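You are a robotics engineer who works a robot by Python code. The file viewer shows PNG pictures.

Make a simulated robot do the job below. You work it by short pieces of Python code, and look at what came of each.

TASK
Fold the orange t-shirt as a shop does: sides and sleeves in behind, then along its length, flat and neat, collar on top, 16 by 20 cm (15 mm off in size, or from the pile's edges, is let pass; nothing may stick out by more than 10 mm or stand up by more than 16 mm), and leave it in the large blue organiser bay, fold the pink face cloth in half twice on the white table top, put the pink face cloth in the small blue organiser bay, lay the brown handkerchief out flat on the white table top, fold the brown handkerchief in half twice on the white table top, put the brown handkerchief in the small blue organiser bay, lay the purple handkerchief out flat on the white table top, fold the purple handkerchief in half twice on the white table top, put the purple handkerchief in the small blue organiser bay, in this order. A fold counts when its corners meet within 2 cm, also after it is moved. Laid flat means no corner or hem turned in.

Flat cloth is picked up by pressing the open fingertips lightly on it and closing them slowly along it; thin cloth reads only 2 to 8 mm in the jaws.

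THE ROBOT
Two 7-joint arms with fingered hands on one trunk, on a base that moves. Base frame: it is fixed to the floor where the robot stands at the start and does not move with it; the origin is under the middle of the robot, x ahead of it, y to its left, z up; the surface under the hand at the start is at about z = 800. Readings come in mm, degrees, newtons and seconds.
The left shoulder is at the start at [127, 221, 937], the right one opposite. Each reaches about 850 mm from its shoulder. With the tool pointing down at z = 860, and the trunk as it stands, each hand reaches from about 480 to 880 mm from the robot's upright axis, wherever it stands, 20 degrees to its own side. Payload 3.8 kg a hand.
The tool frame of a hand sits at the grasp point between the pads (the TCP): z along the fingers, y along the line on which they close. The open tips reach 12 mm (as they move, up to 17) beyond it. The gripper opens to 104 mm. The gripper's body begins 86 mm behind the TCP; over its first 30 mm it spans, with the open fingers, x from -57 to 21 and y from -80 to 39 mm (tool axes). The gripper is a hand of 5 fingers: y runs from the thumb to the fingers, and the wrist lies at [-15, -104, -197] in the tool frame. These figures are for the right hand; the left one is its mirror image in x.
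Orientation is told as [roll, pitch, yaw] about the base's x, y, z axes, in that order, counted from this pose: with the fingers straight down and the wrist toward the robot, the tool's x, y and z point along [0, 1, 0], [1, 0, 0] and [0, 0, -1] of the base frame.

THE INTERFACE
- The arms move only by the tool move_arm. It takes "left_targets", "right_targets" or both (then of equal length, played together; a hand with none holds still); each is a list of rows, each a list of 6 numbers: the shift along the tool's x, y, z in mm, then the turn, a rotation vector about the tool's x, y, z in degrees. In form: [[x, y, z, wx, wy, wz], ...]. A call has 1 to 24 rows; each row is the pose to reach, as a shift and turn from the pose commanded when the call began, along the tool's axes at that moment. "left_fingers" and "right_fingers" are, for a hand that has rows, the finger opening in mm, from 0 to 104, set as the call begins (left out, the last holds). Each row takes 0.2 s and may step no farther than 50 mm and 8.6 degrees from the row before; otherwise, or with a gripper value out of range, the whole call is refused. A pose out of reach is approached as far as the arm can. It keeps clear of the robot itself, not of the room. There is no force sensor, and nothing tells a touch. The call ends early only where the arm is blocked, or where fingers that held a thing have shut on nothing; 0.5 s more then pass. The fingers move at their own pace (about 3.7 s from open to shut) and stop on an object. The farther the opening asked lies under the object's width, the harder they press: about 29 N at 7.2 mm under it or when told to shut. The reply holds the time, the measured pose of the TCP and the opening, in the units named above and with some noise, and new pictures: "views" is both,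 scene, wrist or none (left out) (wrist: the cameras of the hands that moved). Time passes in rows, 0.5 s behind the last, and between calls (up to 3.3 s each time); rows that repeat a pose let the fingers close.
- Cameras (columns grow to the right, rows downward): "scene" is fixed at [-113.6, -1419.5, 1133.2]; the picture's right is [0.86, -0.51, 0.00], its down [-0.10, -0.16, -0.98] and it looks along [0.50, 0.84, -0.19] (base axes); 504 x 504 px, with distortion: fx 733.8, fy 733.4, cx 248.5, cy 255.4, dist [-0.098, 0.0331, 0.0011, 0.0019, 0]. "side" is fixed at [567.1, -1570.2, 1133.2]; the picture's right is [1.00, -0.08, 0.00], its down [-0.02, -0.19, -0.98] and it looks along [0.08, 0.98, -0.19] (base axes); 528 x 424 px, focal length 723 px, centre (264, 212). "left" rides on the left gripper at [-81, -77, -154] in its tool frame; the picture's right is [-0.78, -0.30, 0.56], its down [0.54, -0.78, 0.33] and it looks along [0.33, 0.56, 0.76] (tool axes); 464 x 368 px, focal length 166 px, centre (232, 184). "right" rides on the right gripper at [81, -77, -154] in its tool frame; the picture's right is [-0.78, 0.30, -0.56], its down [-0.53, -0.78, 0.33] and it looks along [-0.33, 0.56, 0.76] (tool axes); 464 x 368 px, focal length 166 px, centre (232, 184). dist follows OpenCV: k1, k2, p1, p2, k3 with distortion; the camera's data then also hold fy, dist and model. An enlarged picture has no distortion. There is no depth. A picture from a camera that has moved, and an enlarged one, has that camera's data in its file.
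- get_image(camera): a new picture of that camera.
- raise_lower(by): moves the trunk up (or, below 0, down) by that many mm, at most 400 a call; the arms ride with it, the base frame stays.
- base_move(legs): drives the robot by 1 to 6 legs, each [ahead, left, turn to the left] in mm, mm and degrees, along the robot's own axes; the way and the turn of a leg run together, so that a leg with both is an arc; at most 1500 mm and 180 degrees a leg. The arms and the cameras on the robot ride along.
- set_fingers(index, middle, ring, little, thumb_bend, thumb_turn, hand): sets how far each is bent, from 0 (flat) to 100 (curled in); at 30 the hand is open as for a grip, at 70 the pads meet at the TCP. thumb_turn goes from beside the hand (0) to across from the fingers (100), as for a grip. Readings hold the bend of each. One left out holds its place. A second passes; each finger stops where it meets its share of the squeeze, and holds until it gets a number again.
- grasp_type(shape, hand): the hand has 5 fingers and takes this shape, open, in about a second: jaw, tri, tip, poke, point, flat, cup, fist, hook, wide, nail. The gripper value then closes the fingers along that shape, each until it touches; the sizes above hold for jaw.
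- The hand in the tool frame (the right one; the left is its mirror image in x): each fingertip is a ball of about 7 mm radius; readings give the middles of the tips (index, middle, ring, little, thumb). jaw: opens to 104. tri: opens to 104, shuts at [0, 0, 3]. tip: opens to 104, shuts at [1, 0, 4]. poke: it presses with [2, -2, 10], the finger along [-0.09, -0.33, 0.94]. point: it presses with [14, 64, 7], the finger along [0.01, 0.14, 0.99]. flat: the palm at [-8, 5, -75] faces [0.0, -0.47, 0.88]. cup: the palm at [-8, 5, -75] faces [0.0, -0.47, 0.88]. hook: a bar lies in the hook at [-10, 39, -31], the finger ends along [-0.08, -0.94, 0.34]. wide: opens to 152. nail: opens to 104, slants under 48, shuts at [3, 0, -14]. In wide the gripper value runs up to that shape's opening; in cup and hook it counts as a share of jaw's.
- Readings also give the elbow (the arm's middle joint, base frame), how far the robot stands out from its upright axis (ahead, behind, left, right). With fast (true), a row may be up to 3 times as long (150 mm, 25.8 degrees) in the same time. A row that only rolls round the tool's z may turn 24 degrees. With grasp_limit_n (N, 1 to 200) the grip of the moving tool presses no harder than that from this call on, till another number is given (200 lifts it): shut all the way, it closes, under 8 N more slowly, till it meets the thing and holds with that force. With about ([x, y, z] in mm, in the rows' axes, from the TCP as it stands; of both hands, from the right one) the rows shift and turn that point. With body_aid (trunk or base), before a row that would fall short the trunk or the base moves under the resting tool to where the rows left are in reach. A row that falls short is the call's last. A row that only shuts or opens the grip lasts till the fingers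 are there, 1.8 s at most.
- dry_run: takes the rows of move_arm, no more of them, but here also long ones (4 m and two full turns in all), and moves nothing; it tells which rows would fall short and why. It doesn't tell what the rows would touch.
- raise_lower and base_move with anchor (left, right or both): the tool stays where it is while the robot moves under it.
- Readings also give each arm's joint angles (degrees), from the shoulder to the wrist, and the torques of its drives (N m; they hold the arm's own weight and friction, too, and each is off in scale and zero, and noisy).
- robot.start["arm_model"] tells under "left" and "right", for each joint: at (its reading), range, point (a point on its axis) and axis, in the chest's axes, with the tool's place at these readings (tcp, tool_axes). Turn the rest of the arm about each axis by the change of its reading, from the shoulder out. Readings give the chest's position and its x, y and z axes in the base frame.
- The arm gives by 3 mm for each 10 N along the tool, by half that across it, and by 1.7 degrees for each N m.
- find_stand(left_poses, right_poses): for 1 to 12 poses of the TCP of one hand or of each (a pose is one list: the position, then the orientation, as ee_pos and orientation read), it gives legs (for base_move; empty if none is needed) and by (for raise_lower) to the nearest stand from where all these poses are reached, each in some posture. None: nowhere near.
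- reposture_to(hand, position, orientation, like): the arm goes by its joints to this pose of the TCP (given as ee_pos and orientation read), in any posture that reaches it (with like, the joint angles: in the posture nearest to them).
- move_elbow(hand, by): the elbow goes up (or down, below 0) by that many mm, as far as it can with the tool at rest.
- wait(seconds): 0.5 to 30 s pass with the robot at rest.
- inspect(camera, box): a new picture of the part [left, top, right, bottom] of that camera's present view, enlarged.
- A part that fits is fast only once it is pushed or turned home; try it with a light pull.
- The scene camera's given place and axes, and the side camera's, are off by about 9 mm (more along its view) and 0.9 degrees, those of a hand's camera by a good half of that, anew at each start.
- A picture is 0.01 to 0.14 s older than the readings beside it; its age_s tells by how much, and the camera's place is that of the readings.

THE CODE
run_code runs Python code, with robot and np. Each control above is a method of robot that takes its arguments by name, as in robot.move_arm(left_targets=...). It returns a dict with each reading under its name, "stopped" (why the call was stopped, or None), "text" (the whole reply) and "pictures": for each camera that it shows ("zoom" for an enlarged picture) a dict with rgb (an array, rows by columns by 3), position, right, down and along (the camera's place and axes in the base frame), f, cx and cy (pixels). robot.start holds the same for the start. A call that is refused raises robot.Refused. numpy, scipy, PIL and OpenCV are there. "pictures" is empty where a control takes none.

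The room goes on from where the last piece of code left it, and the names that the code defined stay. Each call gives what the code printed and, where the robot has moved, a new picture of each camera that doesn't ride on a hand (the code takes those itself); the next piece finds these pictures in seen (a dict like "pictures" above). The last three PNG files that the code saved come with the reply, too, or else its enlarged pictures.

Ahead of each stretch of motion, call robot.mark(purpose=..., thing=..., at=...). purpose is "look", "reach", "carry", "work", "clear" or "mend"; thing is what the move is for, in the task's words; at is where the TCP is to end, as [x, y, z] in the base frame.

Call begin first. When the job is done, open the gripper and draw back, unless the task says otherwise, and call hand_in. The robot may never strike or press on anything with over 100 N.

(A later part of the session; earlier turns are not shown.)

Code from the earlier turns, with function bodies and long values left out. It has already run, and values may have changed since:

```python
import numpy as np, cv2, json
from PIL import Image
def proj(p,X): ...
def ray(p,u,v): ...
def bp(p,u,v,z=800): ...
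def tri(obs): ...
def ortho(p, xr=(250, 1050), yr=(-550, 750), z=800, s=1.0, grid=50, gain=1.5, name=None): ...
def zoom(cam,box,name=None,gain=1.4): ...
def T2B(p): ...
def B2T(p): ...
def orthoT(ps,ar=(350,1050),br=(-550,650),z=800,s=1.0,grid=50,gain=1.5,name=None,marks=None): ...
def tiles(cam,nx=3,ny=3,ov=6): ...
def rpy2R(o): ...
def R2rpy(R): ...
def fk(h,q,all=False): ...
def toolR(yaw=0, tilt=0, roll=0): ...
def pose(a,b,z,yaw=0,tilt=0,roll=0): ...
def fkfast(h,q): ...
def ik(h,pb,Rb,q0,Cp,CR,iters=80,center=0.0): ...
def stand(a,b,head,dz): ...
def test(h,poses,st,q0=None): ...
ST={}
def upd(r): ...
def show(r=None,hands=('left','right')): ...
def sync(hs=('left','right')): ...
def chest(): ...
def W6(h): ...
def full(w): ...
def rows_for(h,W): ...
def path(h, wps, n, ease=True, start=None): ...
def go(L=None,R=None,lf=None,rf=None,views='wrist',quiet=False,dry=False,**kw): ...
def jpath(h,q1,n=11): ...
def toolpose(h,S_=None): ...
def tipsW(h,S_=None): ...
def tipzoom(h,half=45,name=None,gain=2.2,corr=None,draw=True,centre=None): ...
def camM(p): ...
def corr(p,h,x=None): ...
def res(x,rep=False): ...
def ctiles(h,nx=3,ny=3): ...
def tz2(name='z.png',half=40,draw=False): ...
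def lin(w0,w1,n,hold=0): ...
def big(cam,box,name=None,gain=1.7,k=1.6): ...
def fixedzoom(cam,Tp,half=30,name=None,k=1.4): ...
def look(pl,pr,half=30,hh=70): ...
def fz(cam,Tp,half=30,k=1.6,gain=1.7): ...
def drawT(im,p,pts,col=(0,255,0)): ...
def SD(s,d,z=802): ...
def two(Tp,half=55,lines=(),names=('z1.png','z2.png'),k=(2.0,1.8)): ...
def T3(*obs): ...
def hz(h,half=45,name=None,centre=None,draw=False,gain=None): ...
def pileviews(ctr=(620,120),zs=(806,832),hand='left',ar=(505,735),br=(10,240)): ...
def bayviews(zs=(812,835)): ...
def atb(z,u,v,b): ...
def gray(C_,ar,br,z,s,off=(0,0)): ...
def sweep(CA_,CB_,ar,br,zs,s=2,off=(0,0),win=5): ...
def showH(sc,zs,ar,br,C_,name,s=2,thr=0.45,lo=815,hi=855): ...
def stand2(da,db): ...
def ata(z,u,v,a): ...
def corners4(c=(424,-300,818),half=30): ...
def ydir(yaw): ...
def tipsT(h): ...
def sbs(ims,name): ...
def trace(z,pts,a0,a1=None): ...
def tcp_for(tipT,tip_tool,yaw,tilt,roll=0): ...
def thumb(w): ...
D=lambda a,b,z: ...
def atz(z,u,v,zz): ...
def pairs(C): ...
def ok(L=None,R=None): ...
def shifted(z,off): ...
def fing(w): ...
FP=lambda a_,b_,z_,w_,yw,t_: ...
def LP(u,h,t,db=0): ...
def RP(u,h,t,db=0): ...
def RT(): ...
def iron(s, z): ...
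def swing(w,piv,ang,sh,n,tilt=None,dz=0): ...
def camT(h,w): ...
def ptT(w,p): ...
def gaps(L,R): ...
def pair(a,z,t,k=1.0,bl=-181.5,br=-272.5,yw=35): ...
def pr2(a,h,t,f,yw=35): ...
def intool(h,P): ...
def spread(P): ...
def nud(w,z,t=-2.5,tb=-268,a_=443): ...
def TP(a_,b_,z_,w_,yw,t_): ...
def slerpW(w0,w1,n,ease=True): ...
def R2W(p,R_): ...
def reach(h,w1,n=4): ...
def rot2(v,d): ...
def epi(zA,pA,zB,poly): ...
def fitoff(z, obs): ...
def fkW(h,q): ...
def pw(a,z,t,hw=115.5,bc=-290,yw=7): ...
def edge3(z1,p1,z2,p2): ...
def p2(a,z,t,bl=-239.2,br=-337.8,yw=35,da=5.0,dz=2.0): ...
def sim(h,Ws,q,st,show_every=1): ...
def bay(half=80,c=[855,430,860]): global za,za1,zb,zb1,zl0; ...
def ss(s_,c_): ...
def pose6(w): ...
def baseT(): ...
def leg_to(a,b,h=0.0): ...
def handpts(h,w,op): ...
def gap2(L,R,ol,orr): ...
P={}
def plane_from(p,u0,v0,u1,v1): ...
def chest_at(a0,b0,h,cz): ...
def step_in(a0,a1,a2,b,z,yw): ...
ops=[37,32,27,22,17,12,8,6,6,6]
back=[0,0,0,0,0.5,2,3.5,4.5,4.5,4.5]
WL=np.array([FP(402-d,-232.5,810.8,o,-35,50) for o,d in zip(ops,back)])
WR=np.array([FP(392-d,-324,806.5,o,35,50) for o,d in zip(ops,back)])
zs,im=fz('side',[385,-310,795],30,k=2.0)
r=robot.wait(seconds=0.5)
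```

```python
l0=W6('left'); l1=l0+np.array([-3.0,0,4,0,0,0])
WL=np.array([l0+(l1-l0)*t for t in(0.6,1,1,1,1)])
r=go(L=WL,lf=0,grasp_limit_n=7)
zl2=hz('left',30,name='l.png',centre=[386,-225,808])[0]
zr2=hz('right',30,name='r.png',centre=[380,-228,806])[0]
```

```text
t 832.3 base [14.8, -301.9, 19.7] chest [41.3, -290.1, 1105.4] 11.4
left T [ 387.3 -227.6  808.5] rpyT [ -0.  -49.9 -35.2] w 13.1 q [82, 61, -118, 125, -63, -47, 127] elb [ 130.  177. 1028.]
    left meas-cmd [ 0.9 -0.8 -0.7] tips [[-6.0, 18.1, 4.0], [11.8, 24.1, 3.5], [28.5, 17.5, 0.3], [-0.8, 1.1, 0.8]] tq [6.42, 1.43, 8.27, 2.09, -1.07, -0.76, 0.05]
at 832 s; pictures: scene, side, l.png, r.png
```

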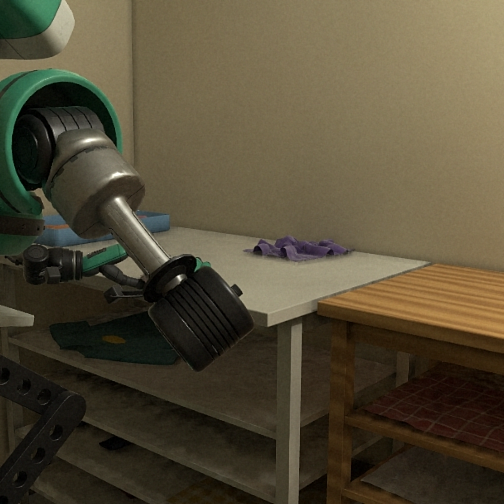

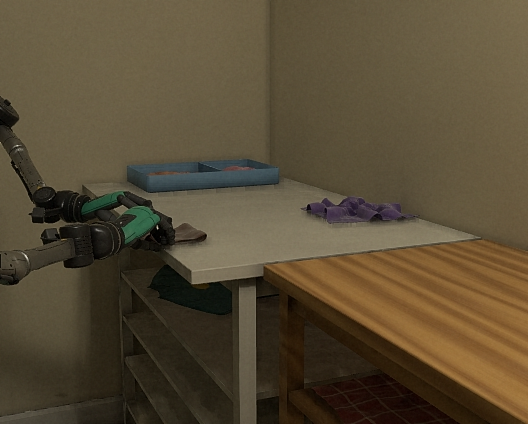

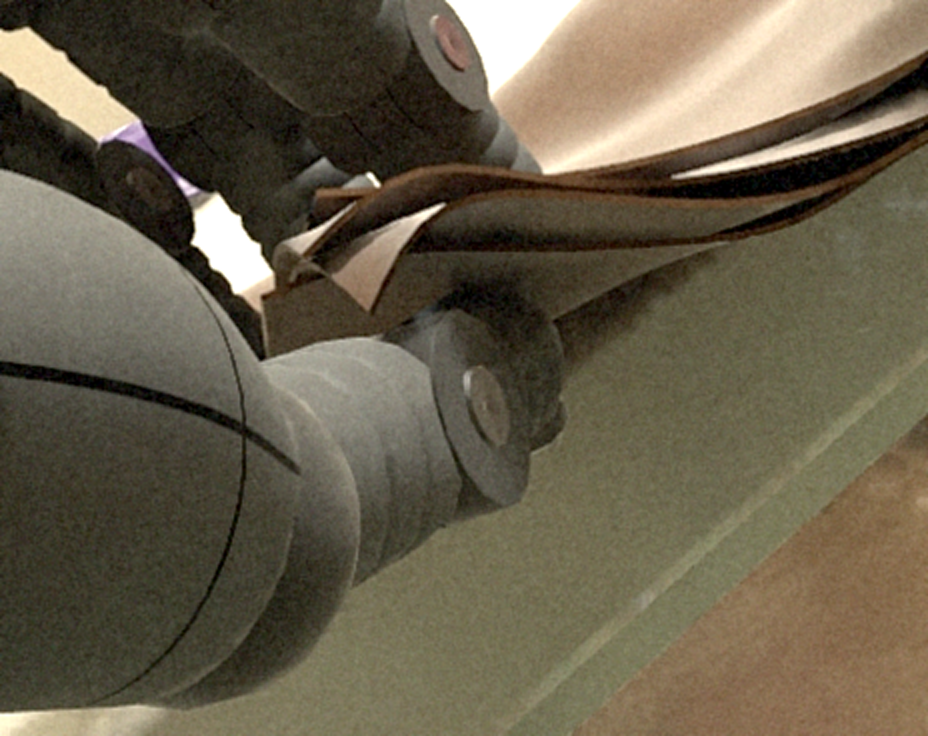

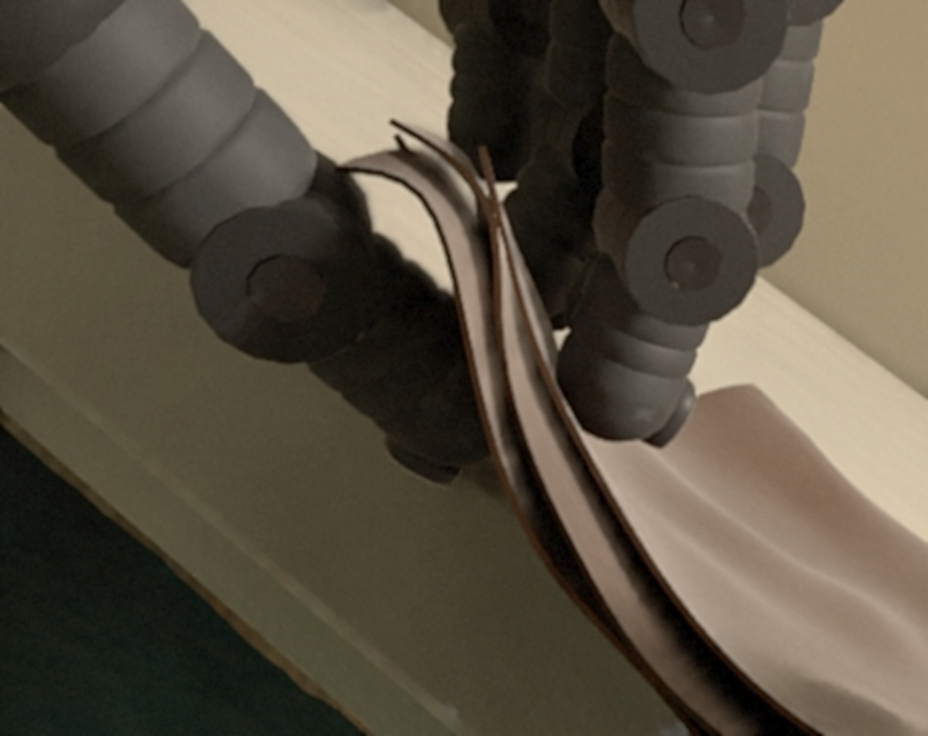

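```python
pinL=[-3.4,9.6,2.4]; pinR=[2.6,3.5,4.2]
pl0=ptT(W6('left'),pinL); pr0=ptT(W6('right'),pinR); print(pl0.round(1),pr0.round(1),(pl0-pr0).round(1))
def PL(p,yw,t): return np.array(tcp_for(list(p),pinL,yw,t))
def PR(p,yw,t): return np.array(tcp_for(list(p),pinR,yw,t))
dT=np.array([11.0,pl0[1]-pr0[1]-0.5,4.0]); bc=(pl0[1]+pr0[1])/2
def pr2(a,z,t): c=np.array([a,bc,z]); return PL(c+dT/2,-35,t),PR(c-dT/2,35,t)
ws=[pr2(392,835,49),pr2(415,878,45),pr2(455,915,41),pr2(490,942,38)]
WL=path('left',[w[0] for w in ws],12); WR=path('right',[w[1] for w in ws],12)
print([round(float(np.linalg.norm(ptT(l,pinL)-ptT(r_,pinR)-[11,3,3.6])),1) for l,r_ in zip(WL,WR)])
print(ok(WL,WR),gap2(WL,WR,5,5))
```

```text
[ 391.  -234.2  815. ] [ 382.3 -324.4  800.9] [ 8.6 90.3 14.1]
[87.5, 87.1, 87.0, 86.9, 86.9, 86.9, 86.8, 86.8, 86.8, 86.8, 86.8, 86.8]
(True, 'every row is in reach\nleft fingertips at the last pose, as now bent (base frame): [[553.0, -66.0, 947.0], [561.0, -51.0, 951.0], [560.0, -32.0, 950.0], [559.0, ') [82, 82, 82, 82, 82, 82, 81, 81, 81, 81, 81, 81]
at 832 s; pictures: scene, side
```

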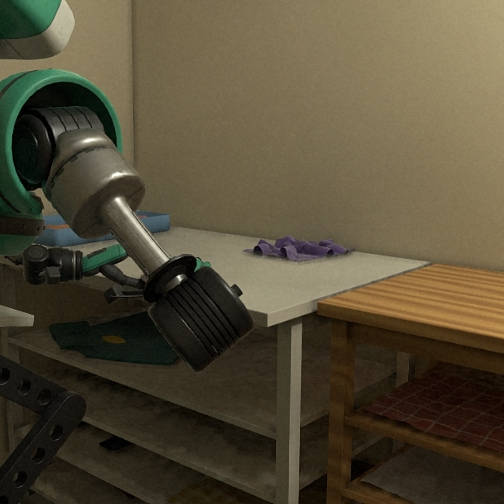

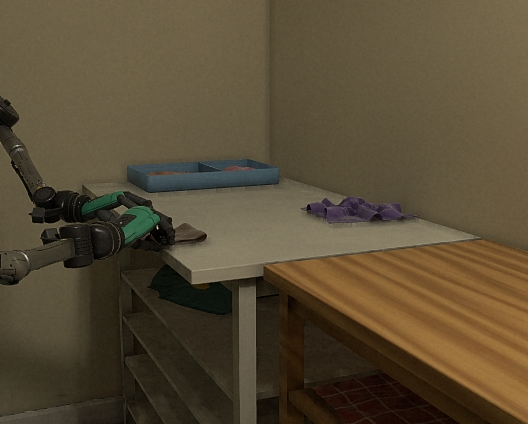

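```python
robot.mark(purpose='carry',thing='brown handkerchief',at=T2B(WL[-1][:3]).tolist())
r=go(L=WL,R=WR)
zl2=hz('left',100,name='l.png',centre=[495,-265,905])[0]
zr2=hz('right',100,name='r.png',centre=[490,-295,905])[0]
zs,im=fz('side',[495,-280,890],55,k=2.0); Image.fromarray(im).save('z1.png')
```

```text
!! clock: 834.7
left_ee_pos: [524.7, -60.6, 926.7]
left_orientation: [0.1, -39.0, -16.2]
left_width: 2.1
left_shape: jaw
left_bend: [68.0, 65.0, 70.0, 71.0, 70.0, 100.0]
left_fingertips: [[-6.0, 9.9, 4.1], [11.7, 12.9, 4.1], [27.7, 5.8, 0.0], [41.6, 6.9, -11.9], [0.5, -4.0, 2.8]]
left_joint angles: [113.6, 58.0, -118.1, 123.7, -8.9, -28.3, 102.5]
left_joint torques: [8.21, -0.88, 9.71, 0.28, -0.77, -0.22, 0.0]
left_elbow: [92.0, 210.9, 1119.9]
right_ee_pos: [547.1, -159.5, 928.9]
right_orientation: [0.4, -39.4, 53.8]
right_width: 0.0
right_shape: jaw
right_bend: [66.0, 67.0, 67.0, 71.0, 70.0, 100
t 834.7 base [14.8, -301.9, 19.7] chest [42.5, -290.0, 1104.4] 11.5
left T [ 476.4 -228.1  926.7] rpyT [  0.1 -39.  -35.2] w 2.1 q [114, 58, -118, 124, -9, -28, 102] elb [ 156.  169. 1120.]
right T [ 465.4 -328.9  928.9] rpyT [  0.4 -39.4  34.8] w 0.0 q [64, 58, -65, 127, 13, -34, 60] elb [ 136. -742.  999.]
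    left meas-cmd [-13.7  -1.7 -13.3] tips [[-6.0, 9.9, 4.1], [11.7, 12.9, 4.1], [27.7, 5.8, 0.0], [0.5, -4.0, 2.8]] tq [8.21, -0.88, 9.71, 0.28, -0.77, -0.22, 0.0]
    right meas-cmd [-16.2   0.5 -12.3] tips [[6.0, 10.4, 4.8], [-10.4, 9.2, 5.4], [-26.9, 12.7, -0.7], [-0.3, -4.8, 3.2]] tq [8.86, 3.56, 10.03, 4.25, -0.71, 0.62, 0.1]
at 836 s; pictures: scene, side, l.png, r.png, z1.png
```

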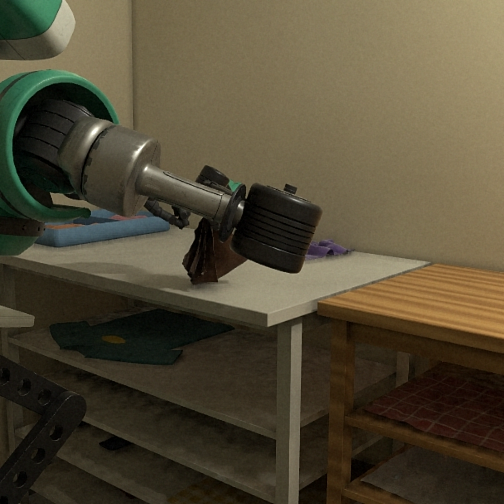

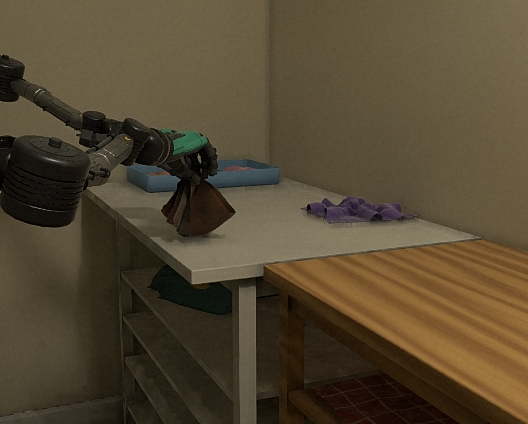

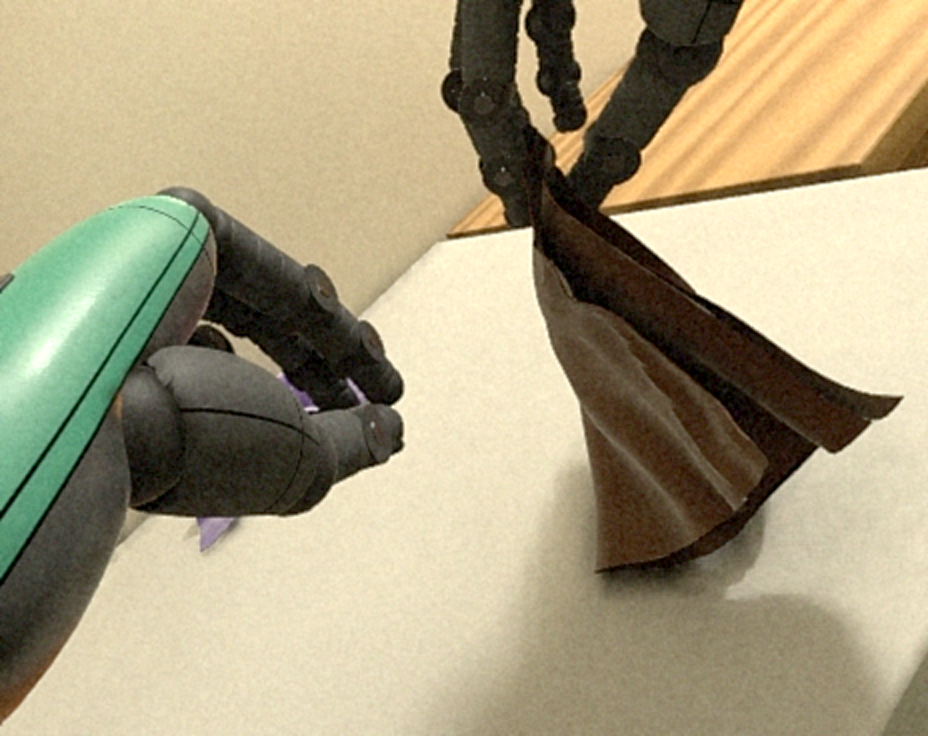

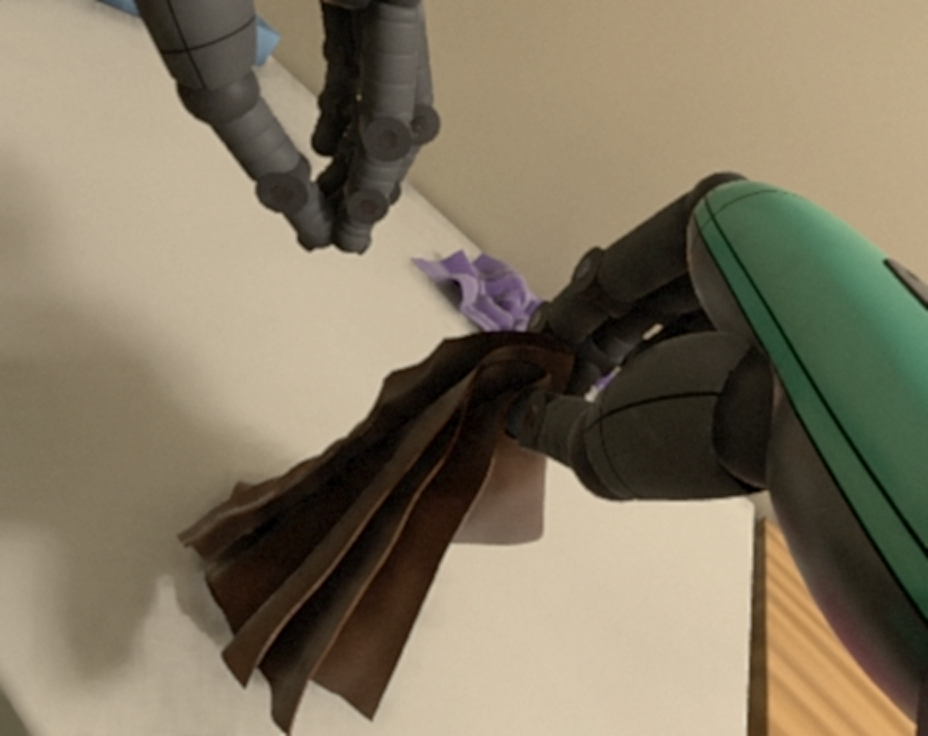

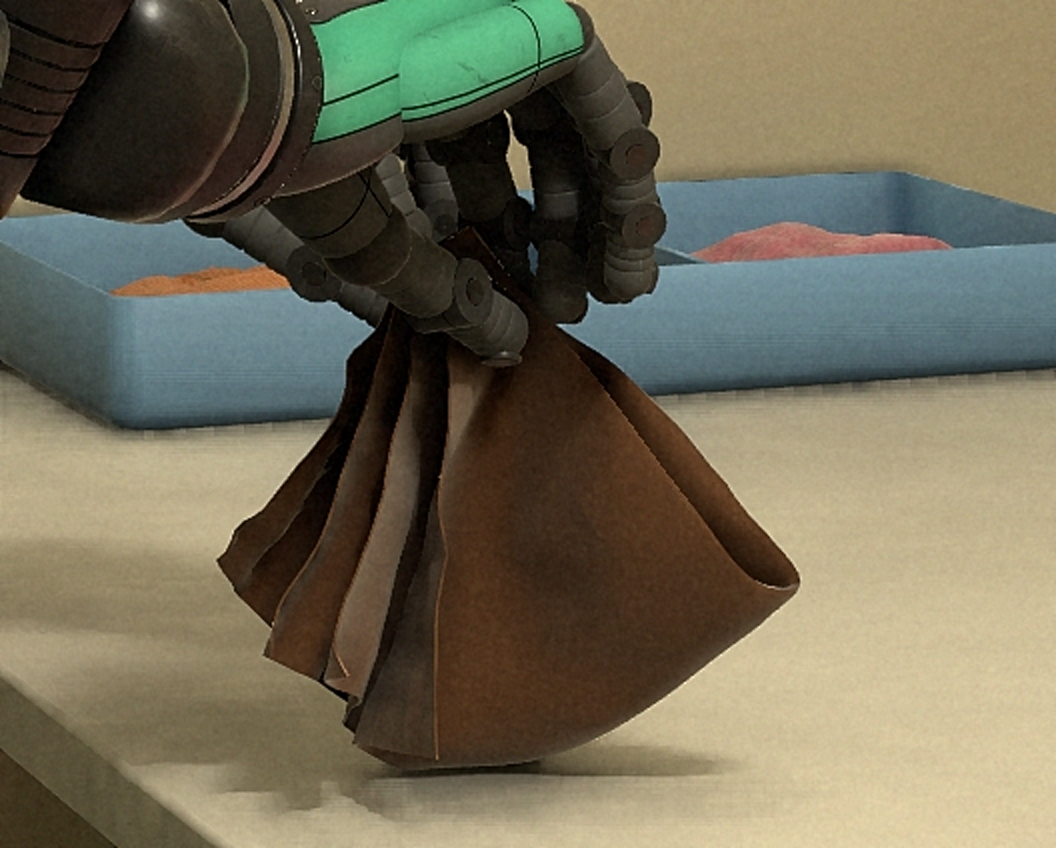

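```python
print(r['text'][-700:]); sync()
for n,s,c in[('c1',(218,560),(180,538)),('c2',(265,655),(245,685)),('c3',(326,685),(285,735)),('c4',(437,758),(371,719)),('BR',(798,585),(541,540))]:
    print(n,end=' '); P[n]=T3((zs,*s),(zr2,c[0]/2,c[1]/2))
zs,zc=two([470,-320,860],50)
zl2=hz('left',70,name='l.png',centre=[460,-320,850])[0]
```

```text
.7], [-43.1, 3.4, -12.6], [-0.3, -4.8, 3.2]]
right_joint angles: [63.7, 58.5, -65.0, 126.7, 13.0, -33.7, 59.7]
right_joint torques: [8.86, 3.56, 10.03, 4.25, -0.71, 0.62, 0.1]
right_elbow: [369.9, -656.9, 998.9]
left joints allow a turn about the tool's z of: [310.0, -130.0]
right joints allow a turn about the tool's z of: [100.0, -30.0]
trunk travel left (down, up): [-180.0, 277.0]
robot x, y, heading: [14.8, -301.9, 19.7]
stands out: [590.0, 320.0, 530.0, 530.0]
chest position: [42.5, -290.0, 1104.4]
chest axes: [[0.9229, 0.3291, -0.1997], [-0.3359, 0.9419, 0.0], [0.1881, 0.067, 0.9799]]
stopped in row 11 (left hand): the held thing left the tool; the commanded pose is now the measured one
c1 [ 403.1 -290.4  860.8] [array([-8.3,  6.3]), array([ 5.4, -3.3])]
c2 [ 405.6 -327.2  843.4] [array([-4.2,  3. ]), array([ 2.5, -1.9])]
c3 [ 414.7 -342.7  836.2] [array([-12.1,   9.3]), array([ 6.9, -5.9])]
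c4 [ 443.6 -355.7  820.9] [array([ 4.2, -4.4]), array([-2.1,  2.1])]
BR [ 538.2 -358.7  855. ] [array([-4.6,  8. ]), array([ 1.9, -2.1])]
at 837 s; pictures: z1.png, z2.png, l.png
```

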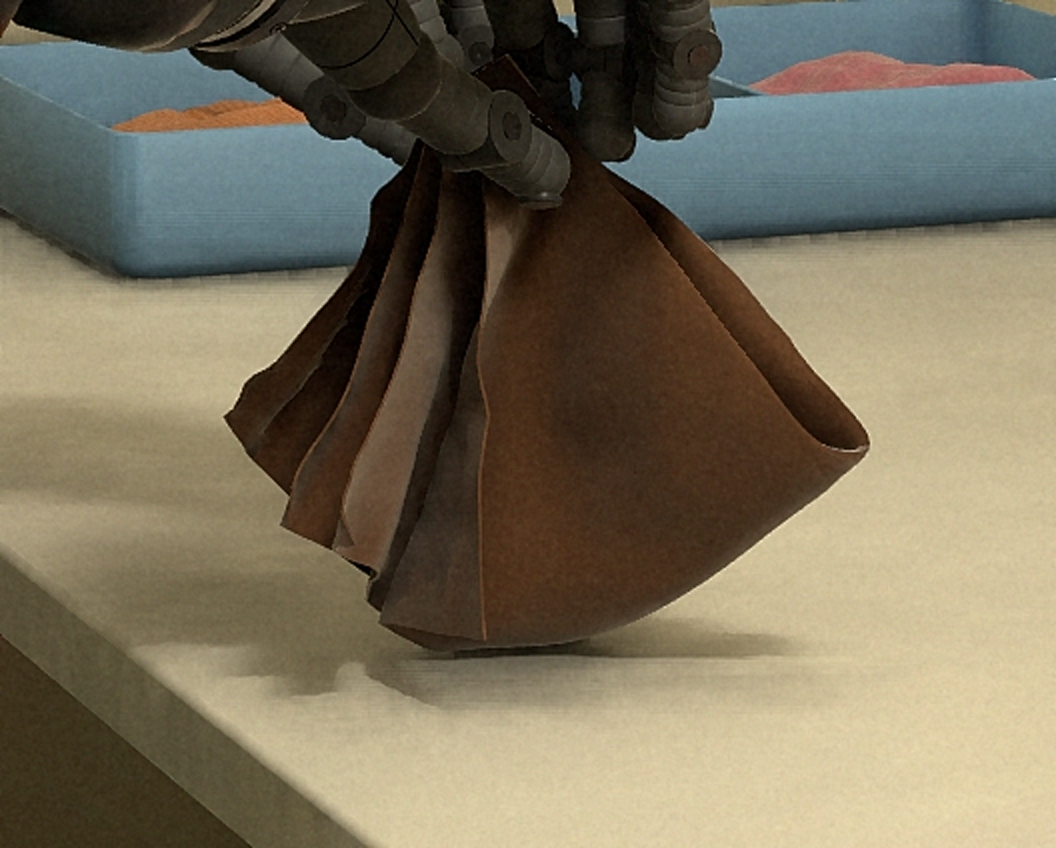

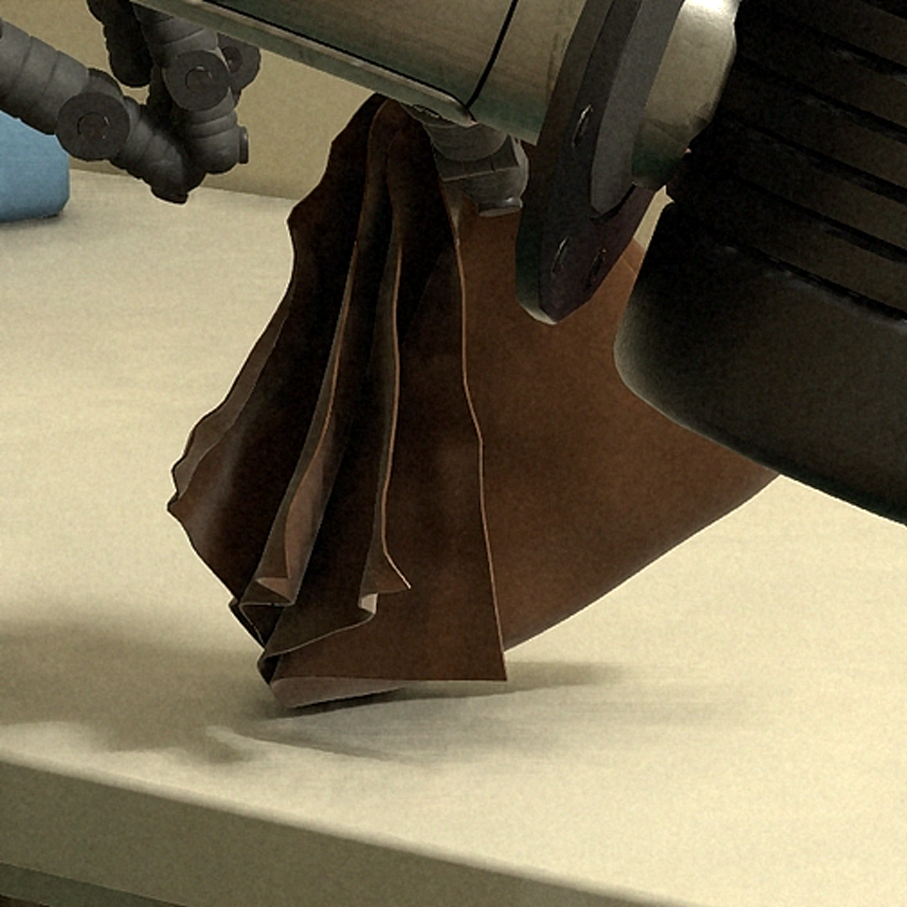

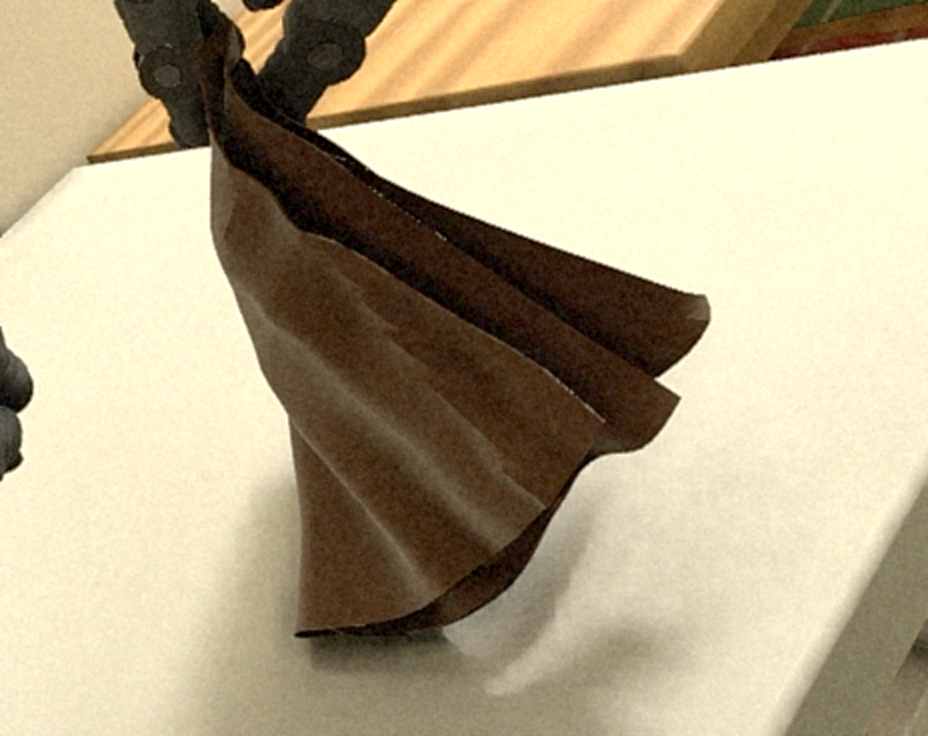

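```python
BL=atz(zl2,297/2,633/2,805); print('BL',BL)
for n,s,c in[('c1',(224,418),(168,510)),('c2',(283,526),(290,600)),('c3',(362,552),(410,587)),('c4',(485,638),(507,680)),('c4 hinge',(381,623),(272,680))]:
    print(n,end=' '); P[n]=T3((zs,*s),(zc,*c))
pinR=[0,3,4.0]; g=ptT(W6('right'),pinR); print('grip',g, 'diag dir',np.degrees(np.arctan2(BL[1]-3-g[1],BL[0]-11-g[0])),np.hypot(BL[1]-3-g[1],BL[0]-11-g[0]))
```

```text
BL [ 496.2 -255.7  805. ]
c1 [ 400.8 -300.2  860.7] [array([-1. , 18.4]), array([ -0.3, -20.5])]
c2 [ 405.3 -332.1  842.7] [array([-0.7,  9.5]), array([ -0. , -10.6])]
c3 [ 417.  -356.2  843.6] [array([-0.1, -5.1]), array([0.8, 5.3])]
c4 [ 445.3 -357.5  820. ] [array([-0.3, -0.5]), array([0.5, 0.2])]
c4 hinge [ 440.6 -291.1  810.6] [array([-0.2, -1.2]), array([0.6, 1.1])]
grip [ 469.33752659 -326.13362893  927.71333257] diag dir 76.76291207754399 69.27418258874796
at 837 s; pictures: none, as the robot has not moved
```

```python
WR=path('right',[PR([404,-414,927],35,39),PR([391,-446,908],35,42),PR([382,-470,876],35,45)],16)
WL=path('left',[[480,-260,925,-50,24,0],[465,-320,905,-66,6,0]],16)
print(ok(WL,WR),gap2(WL,WR,84,3))
robot.mark(purpose='mend',thing='brown handkerchief',at=T2B(WR[-1][:3]).tolist())
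r=go(L=WL,R=WR,lf=84)
zl2=hz('left',110,name='l.png',centre=[410,-420,815])[0]
zr2=hz('right',110,name='r.png',centre=[400,-420,815])[0]
zs,im=fz('side',[410,-420,820],60,k=2.0); Image.fromarray(im).save('z1.png')
```

```text
(True, 'every row is in reach\nleft fingertips at the last pose, as now bent (base frame): [[542.0, -159.0, 901.0], [554.0, -148.0, 903.0], [566.0, -135.0, 906.0], [576.') [80, 87, 95, 104, 112, 120, 127, 133, 138, 141, 142, 142, 141, 140, 139, 138]
t 840.9 base [14.8, -301.9, 19.7] chest [42.3, -290.2, 1104.2] 11.5
left T [ 463.9 -319.6  905.5] rpyT [  0.   -5.7 -66. ] w 84.0 q [144, 10, -147, 94, 14, 20, 111] elb [ 213.  -29. 1274.]
right T [ 377.2 -473.   876.8] rpyT [  0.2 -45.1  34.9] w 0.0 q [46, 96, -70, 136, -79, -23, 150] elb [  -2. -802. 1103.]
    left meas-cmd [-1.1  0.4  0.5] tips [[-6.6, 49.0, 3.5], [11.4, 48.9, 4.9], [28.2, 49.9, 0.9], [0.1, -50.6, 2.4]] tq [10.16, 1.87, 5.47, -3.88, 0.38, -0.22, 0.01]
    right meas-cmd [-0.8 -0.1  0.1] tips [[6.0, 10.4, 4.8], [-10.4, 9.2, 5.4], [-26.9, 12.7, -0.7], [-0.3, -4.8, 3.2]] tq [5.26, 6.51, 8.04, 3.36, -0.07, -1.03, 0.04]
at 841 s; pictures: scene, side, l.png, r.png, z1.png
```

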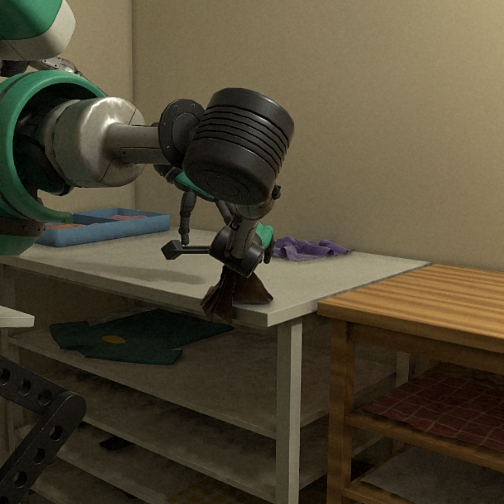

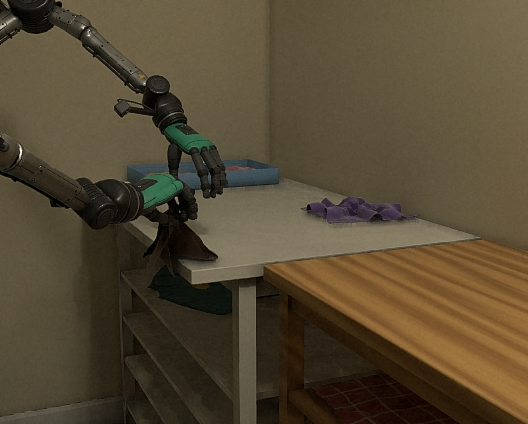

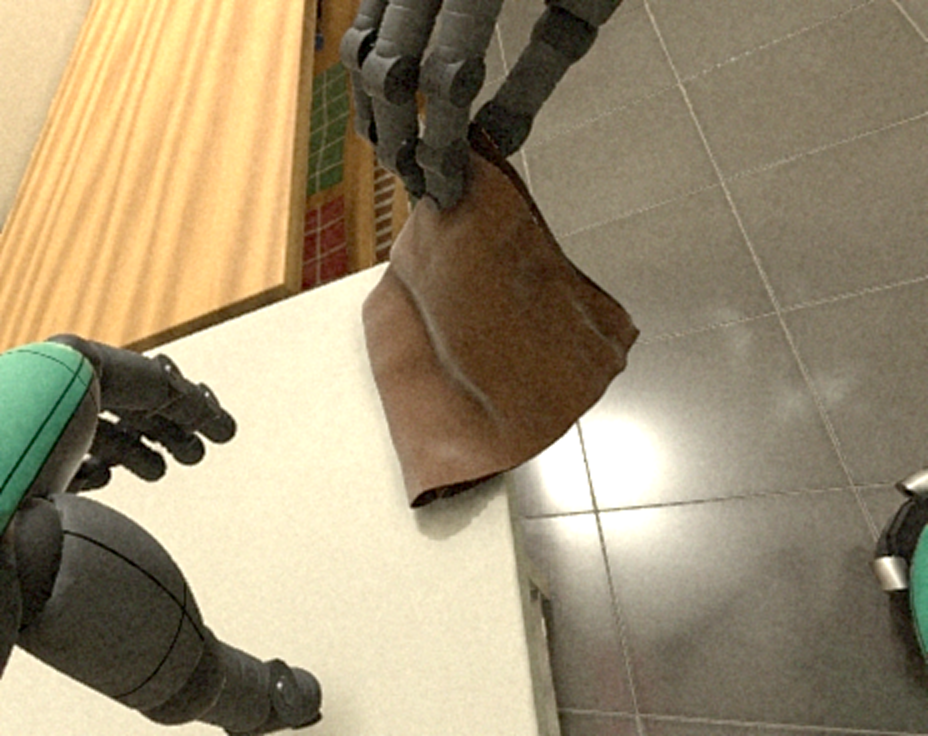

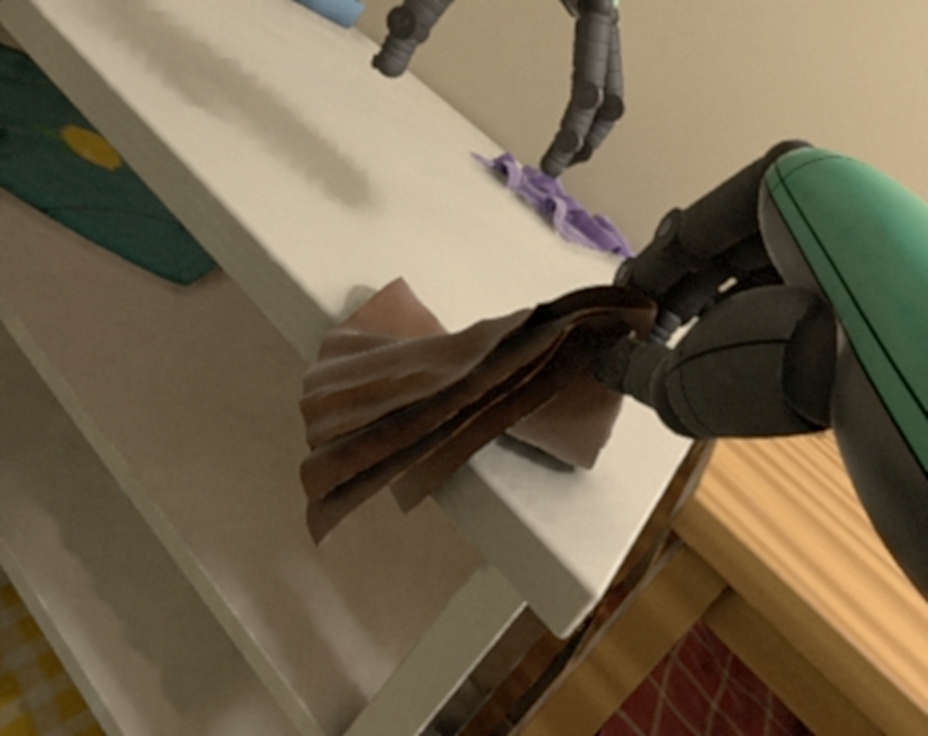

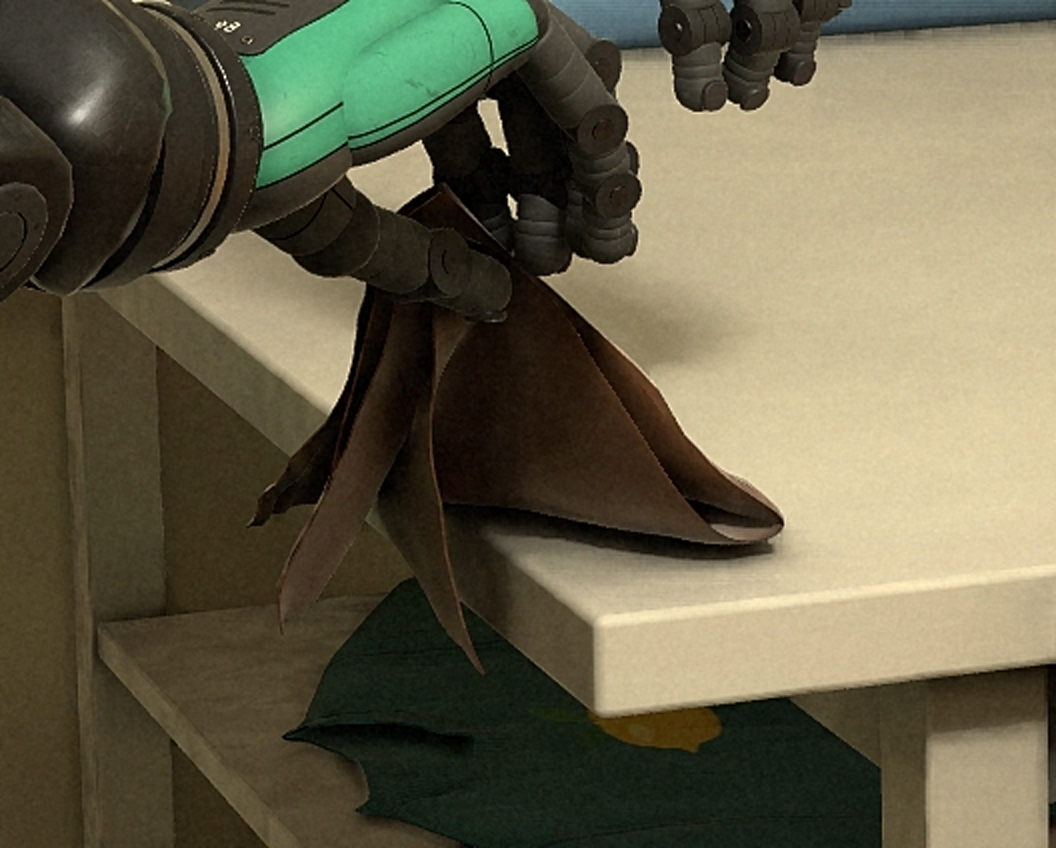

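```python
BL=atz(zl2,415/2,505/2,807); BR=atz(zl2,363/2,310/2,810); print(BL,BR,np.linalg.norm(BL-BR),np.degrees(np.arctan2(*(BL-BR)[[1,0]])))
print('edge',atz(zl2,507/2,480/2,804),atz(zl2,540/2,735/2,804))
T3((zs,780,525),(zr2,592/2,466/2))
orthoT(ctiles('left'),(320,520),(-530,-300),z=806,s=4,grid=20,gain=2.4,name='o.png');
```

```text
[ 438.5 -360.3  807. ] [ 462.2 -481.4  810. ] 123.43378791886762 101.07317440211311
edge [ 398.4 -367.8  804. ] [ 398.5 -269.6  804. ]
[ 453.9 -483.2  801. ] [array([-6.3, 14.1]), array([ 2.5, -3.5])]
at 841 s; pictures: o.png
```

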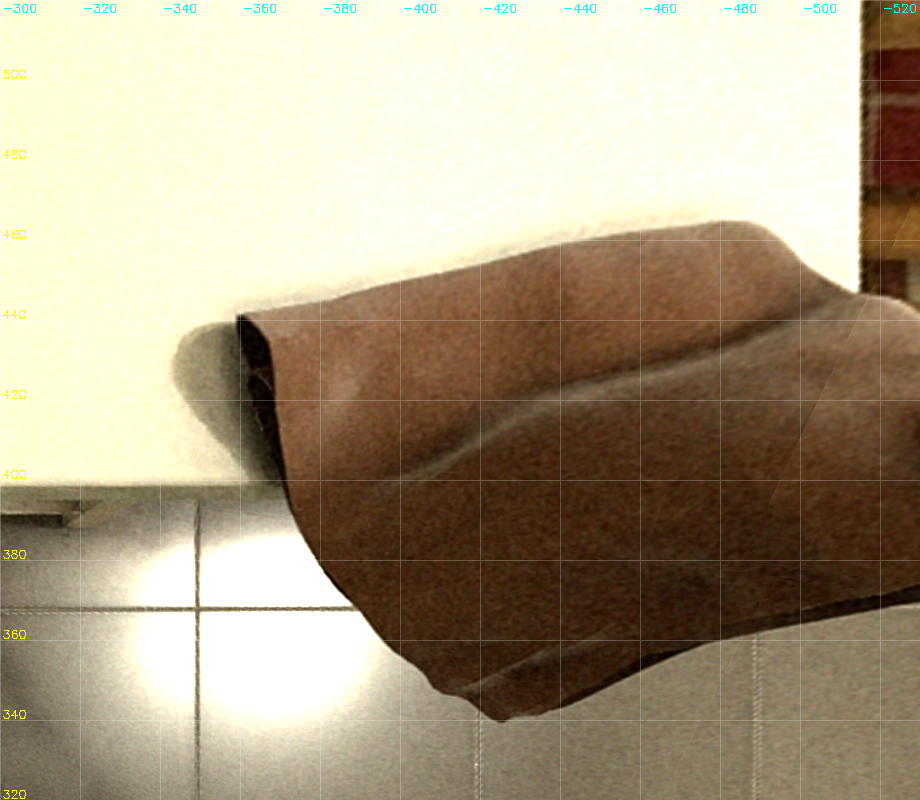

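```python
wL=np.array([435.7,-423.6,815.2,-79,1.1,0])
WR=path('right',[PR([368,-483,851],35,47),PR([356,-492,818],35,49)],10); WR=np.vstack([WR,[WR[-1]]*3])
WL=path('left',[[445,-395,875,-76,2,0],[436.5,-423,843,-79,1.1,0],wL],13)
print(ok(WL,WR),gap2(WL,WR,76,3))
r=go(L=WL,R=WR,lf=76)
zl2=hz('left',110,name='l.png',centre=[400,-430,805])[0]
zr2=hz('right',110,name='r.png',centre=[380,-430,800])[0]
zs,im=fz('side',[400,-430,800],60,k=2.0); Image.fromarray(im).save('z1.png')
```

```text
(True, 'every row is in reach\nleft fingertips at the last pose, as now bent (base frame): [[568.0, -304.0, 812.0], [583.0, -296.0, 812.0], [598.0, -288.0, 816.0], [611.') [136, 133, 128, 124, 118, 113, 106, 99, 90, 83, 79, 77, 74]
t 844.0 base [14.8, -301.9, 19.7] chest [41.8, -289.9, 1103.3] 11.6
left T [ 434.6 -424.   818.2] rpyT [  0.   -1.3 -78.9] w 77.3 q [121, 1, -131, 79, -27, 24, 137] elb [ 264.  -80. 1176.]
right T [ 351.3 -494.7  818.7] rpyT [  0.  -49.2  35. ] w 0.0 q [39, 93, -77, 129, -101, -37, 162] elb [   2. -802. 1087.]
    left meas-cmd [-1.1 -0.4  3. ] tips [[-5.7, 44.9, 4.3], [9.9, 45.1, 4.1], [27.8, 46.5, 0.8], [0.2, -46.4, 3.5]] tq [9.27, 1.81, 6.09, -2.2, 0.03, -0.27, -0.03]
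    right meas-cmd [-0.6  0.1  0.3] tips [[6.0, 10.4, 4.8], [-10.4, 9.2, 5.4], [-26.9, 12.7, -0.7], [-0.3, -4.8, 3.2]] tq [4.48, 7.1, 7.38, 3.71, -0.08, -1.15, 0.13]
at 844 s; pictures: scene, side, l.png, r.png, z1.png
```

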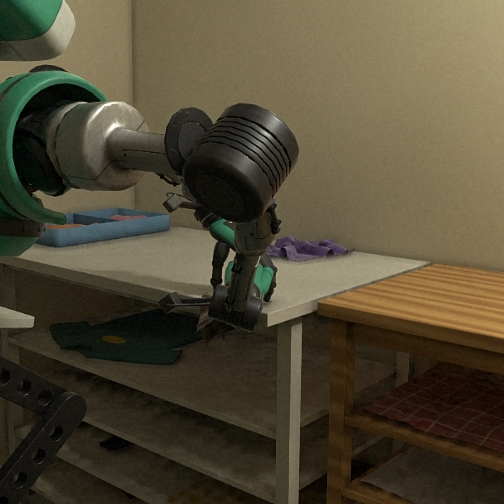

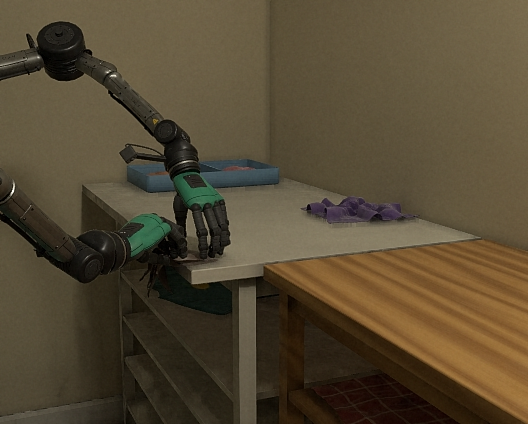

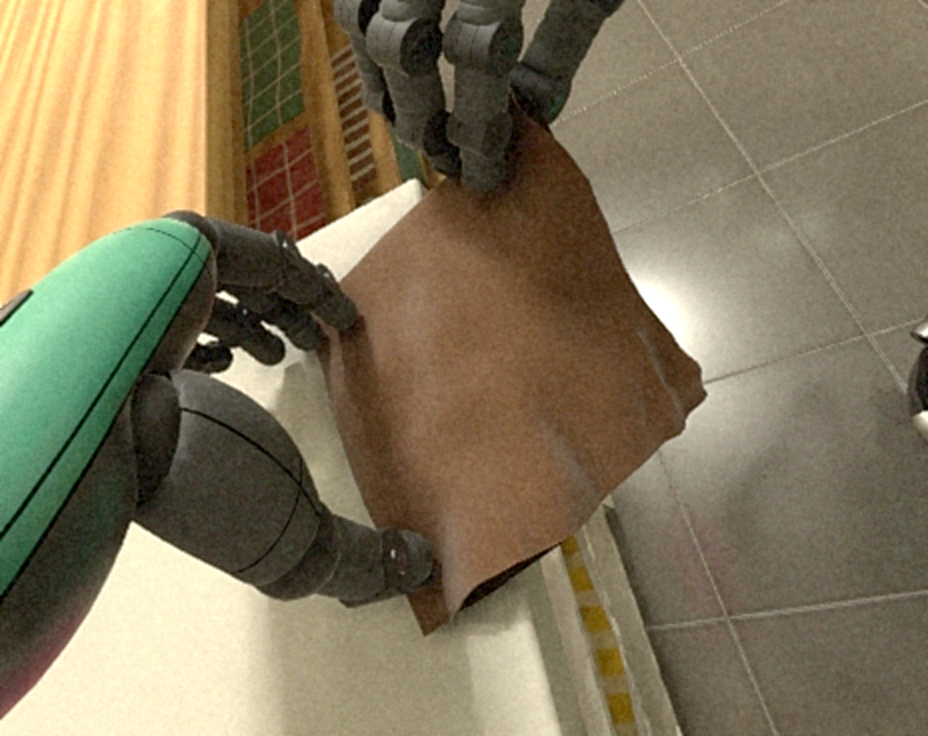

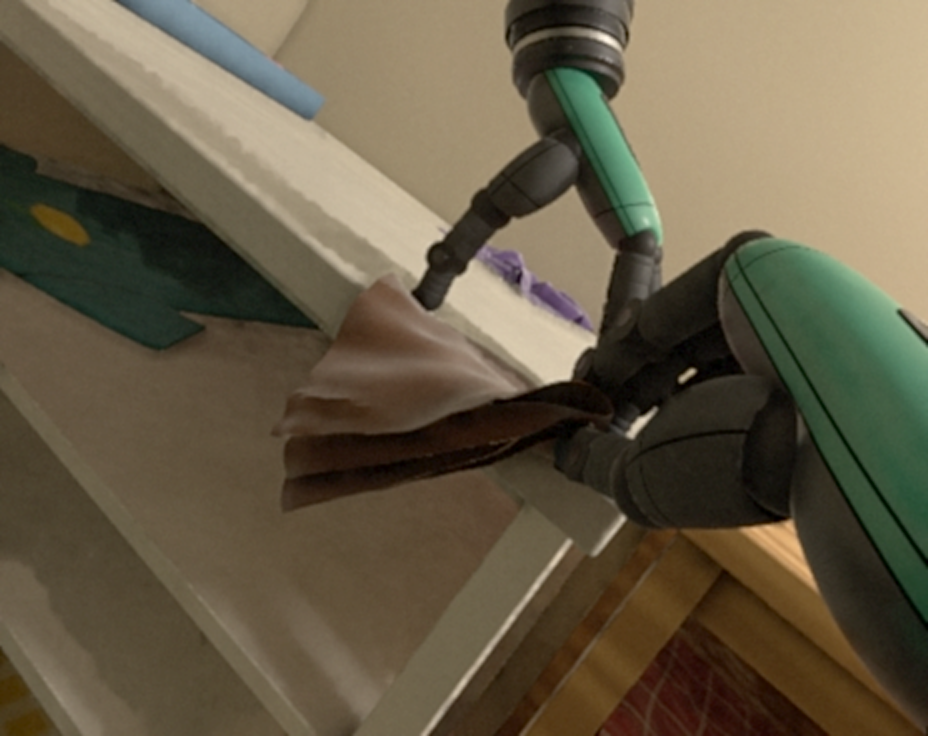

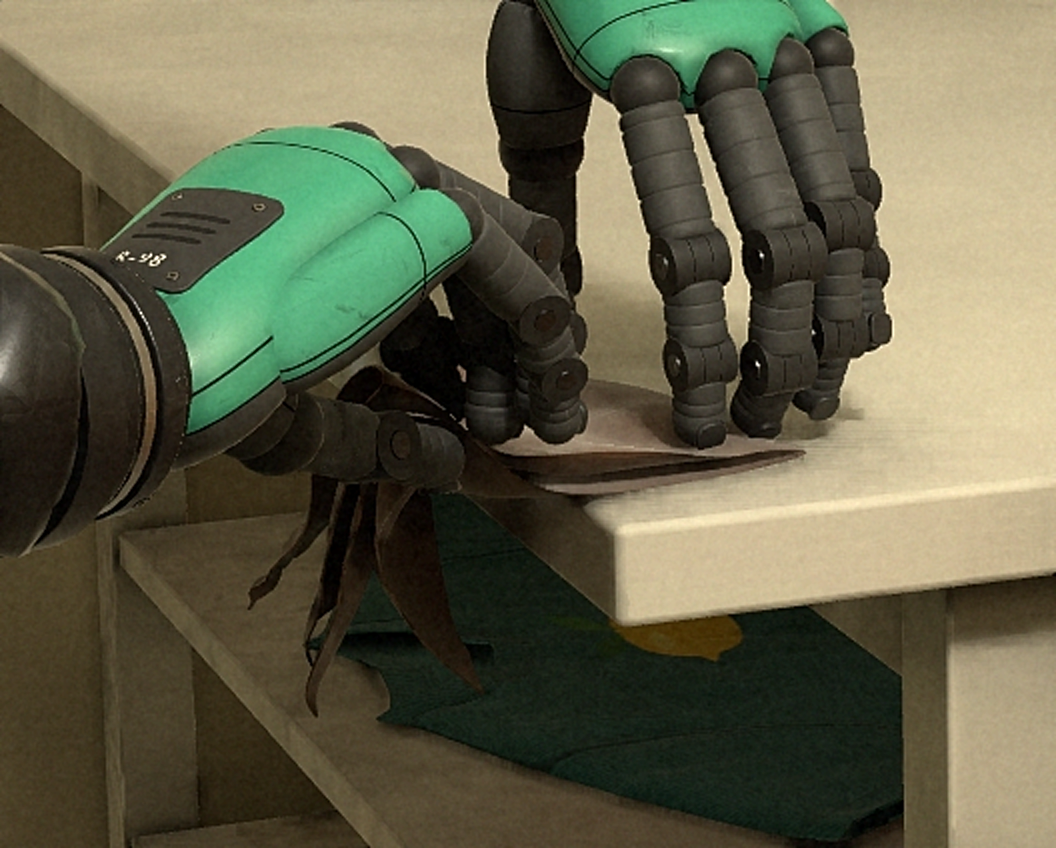

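```python
l0=W6('left'); r0=W6('right')
WL=np.vstack([[l0+[0,0,0.6,0,0,0]]*4,path('left',[[478,-423,815.8,-85,1.1,0],[515,-412,815.8,-89,1.1,0],[527,-360,815.8,-90,1.1,0],[528,-285,815.8,-90,1.1,0]],20,start=l0+[0,0,0.6,0,0,0])])
WR=np.vstack([[r0]*8,path('right',[[340,-490,822,35,46,0],[345,-440,826,35,42,0],[362,-385,826,35,40,0]],16)])
print(ok(WL,WR),gap2(WL,WR,76,34))
```

```text
(True, 'every row is in reach\nleft fingertips at the last pose, as now bent (base frame): [[600.0, -142.0, 813.0], [616.0, -137.0, 814.0], [632.0, -132.0, 817.0], [647.') [63, 63, 63, 63, 67, 71, 77, 83, 93, 105, 118, 128, 136, 140, 143, 145, 146, 145, 144, 143, 141, 139, 138, 137]
at 844 s; pictures: scene, side
```

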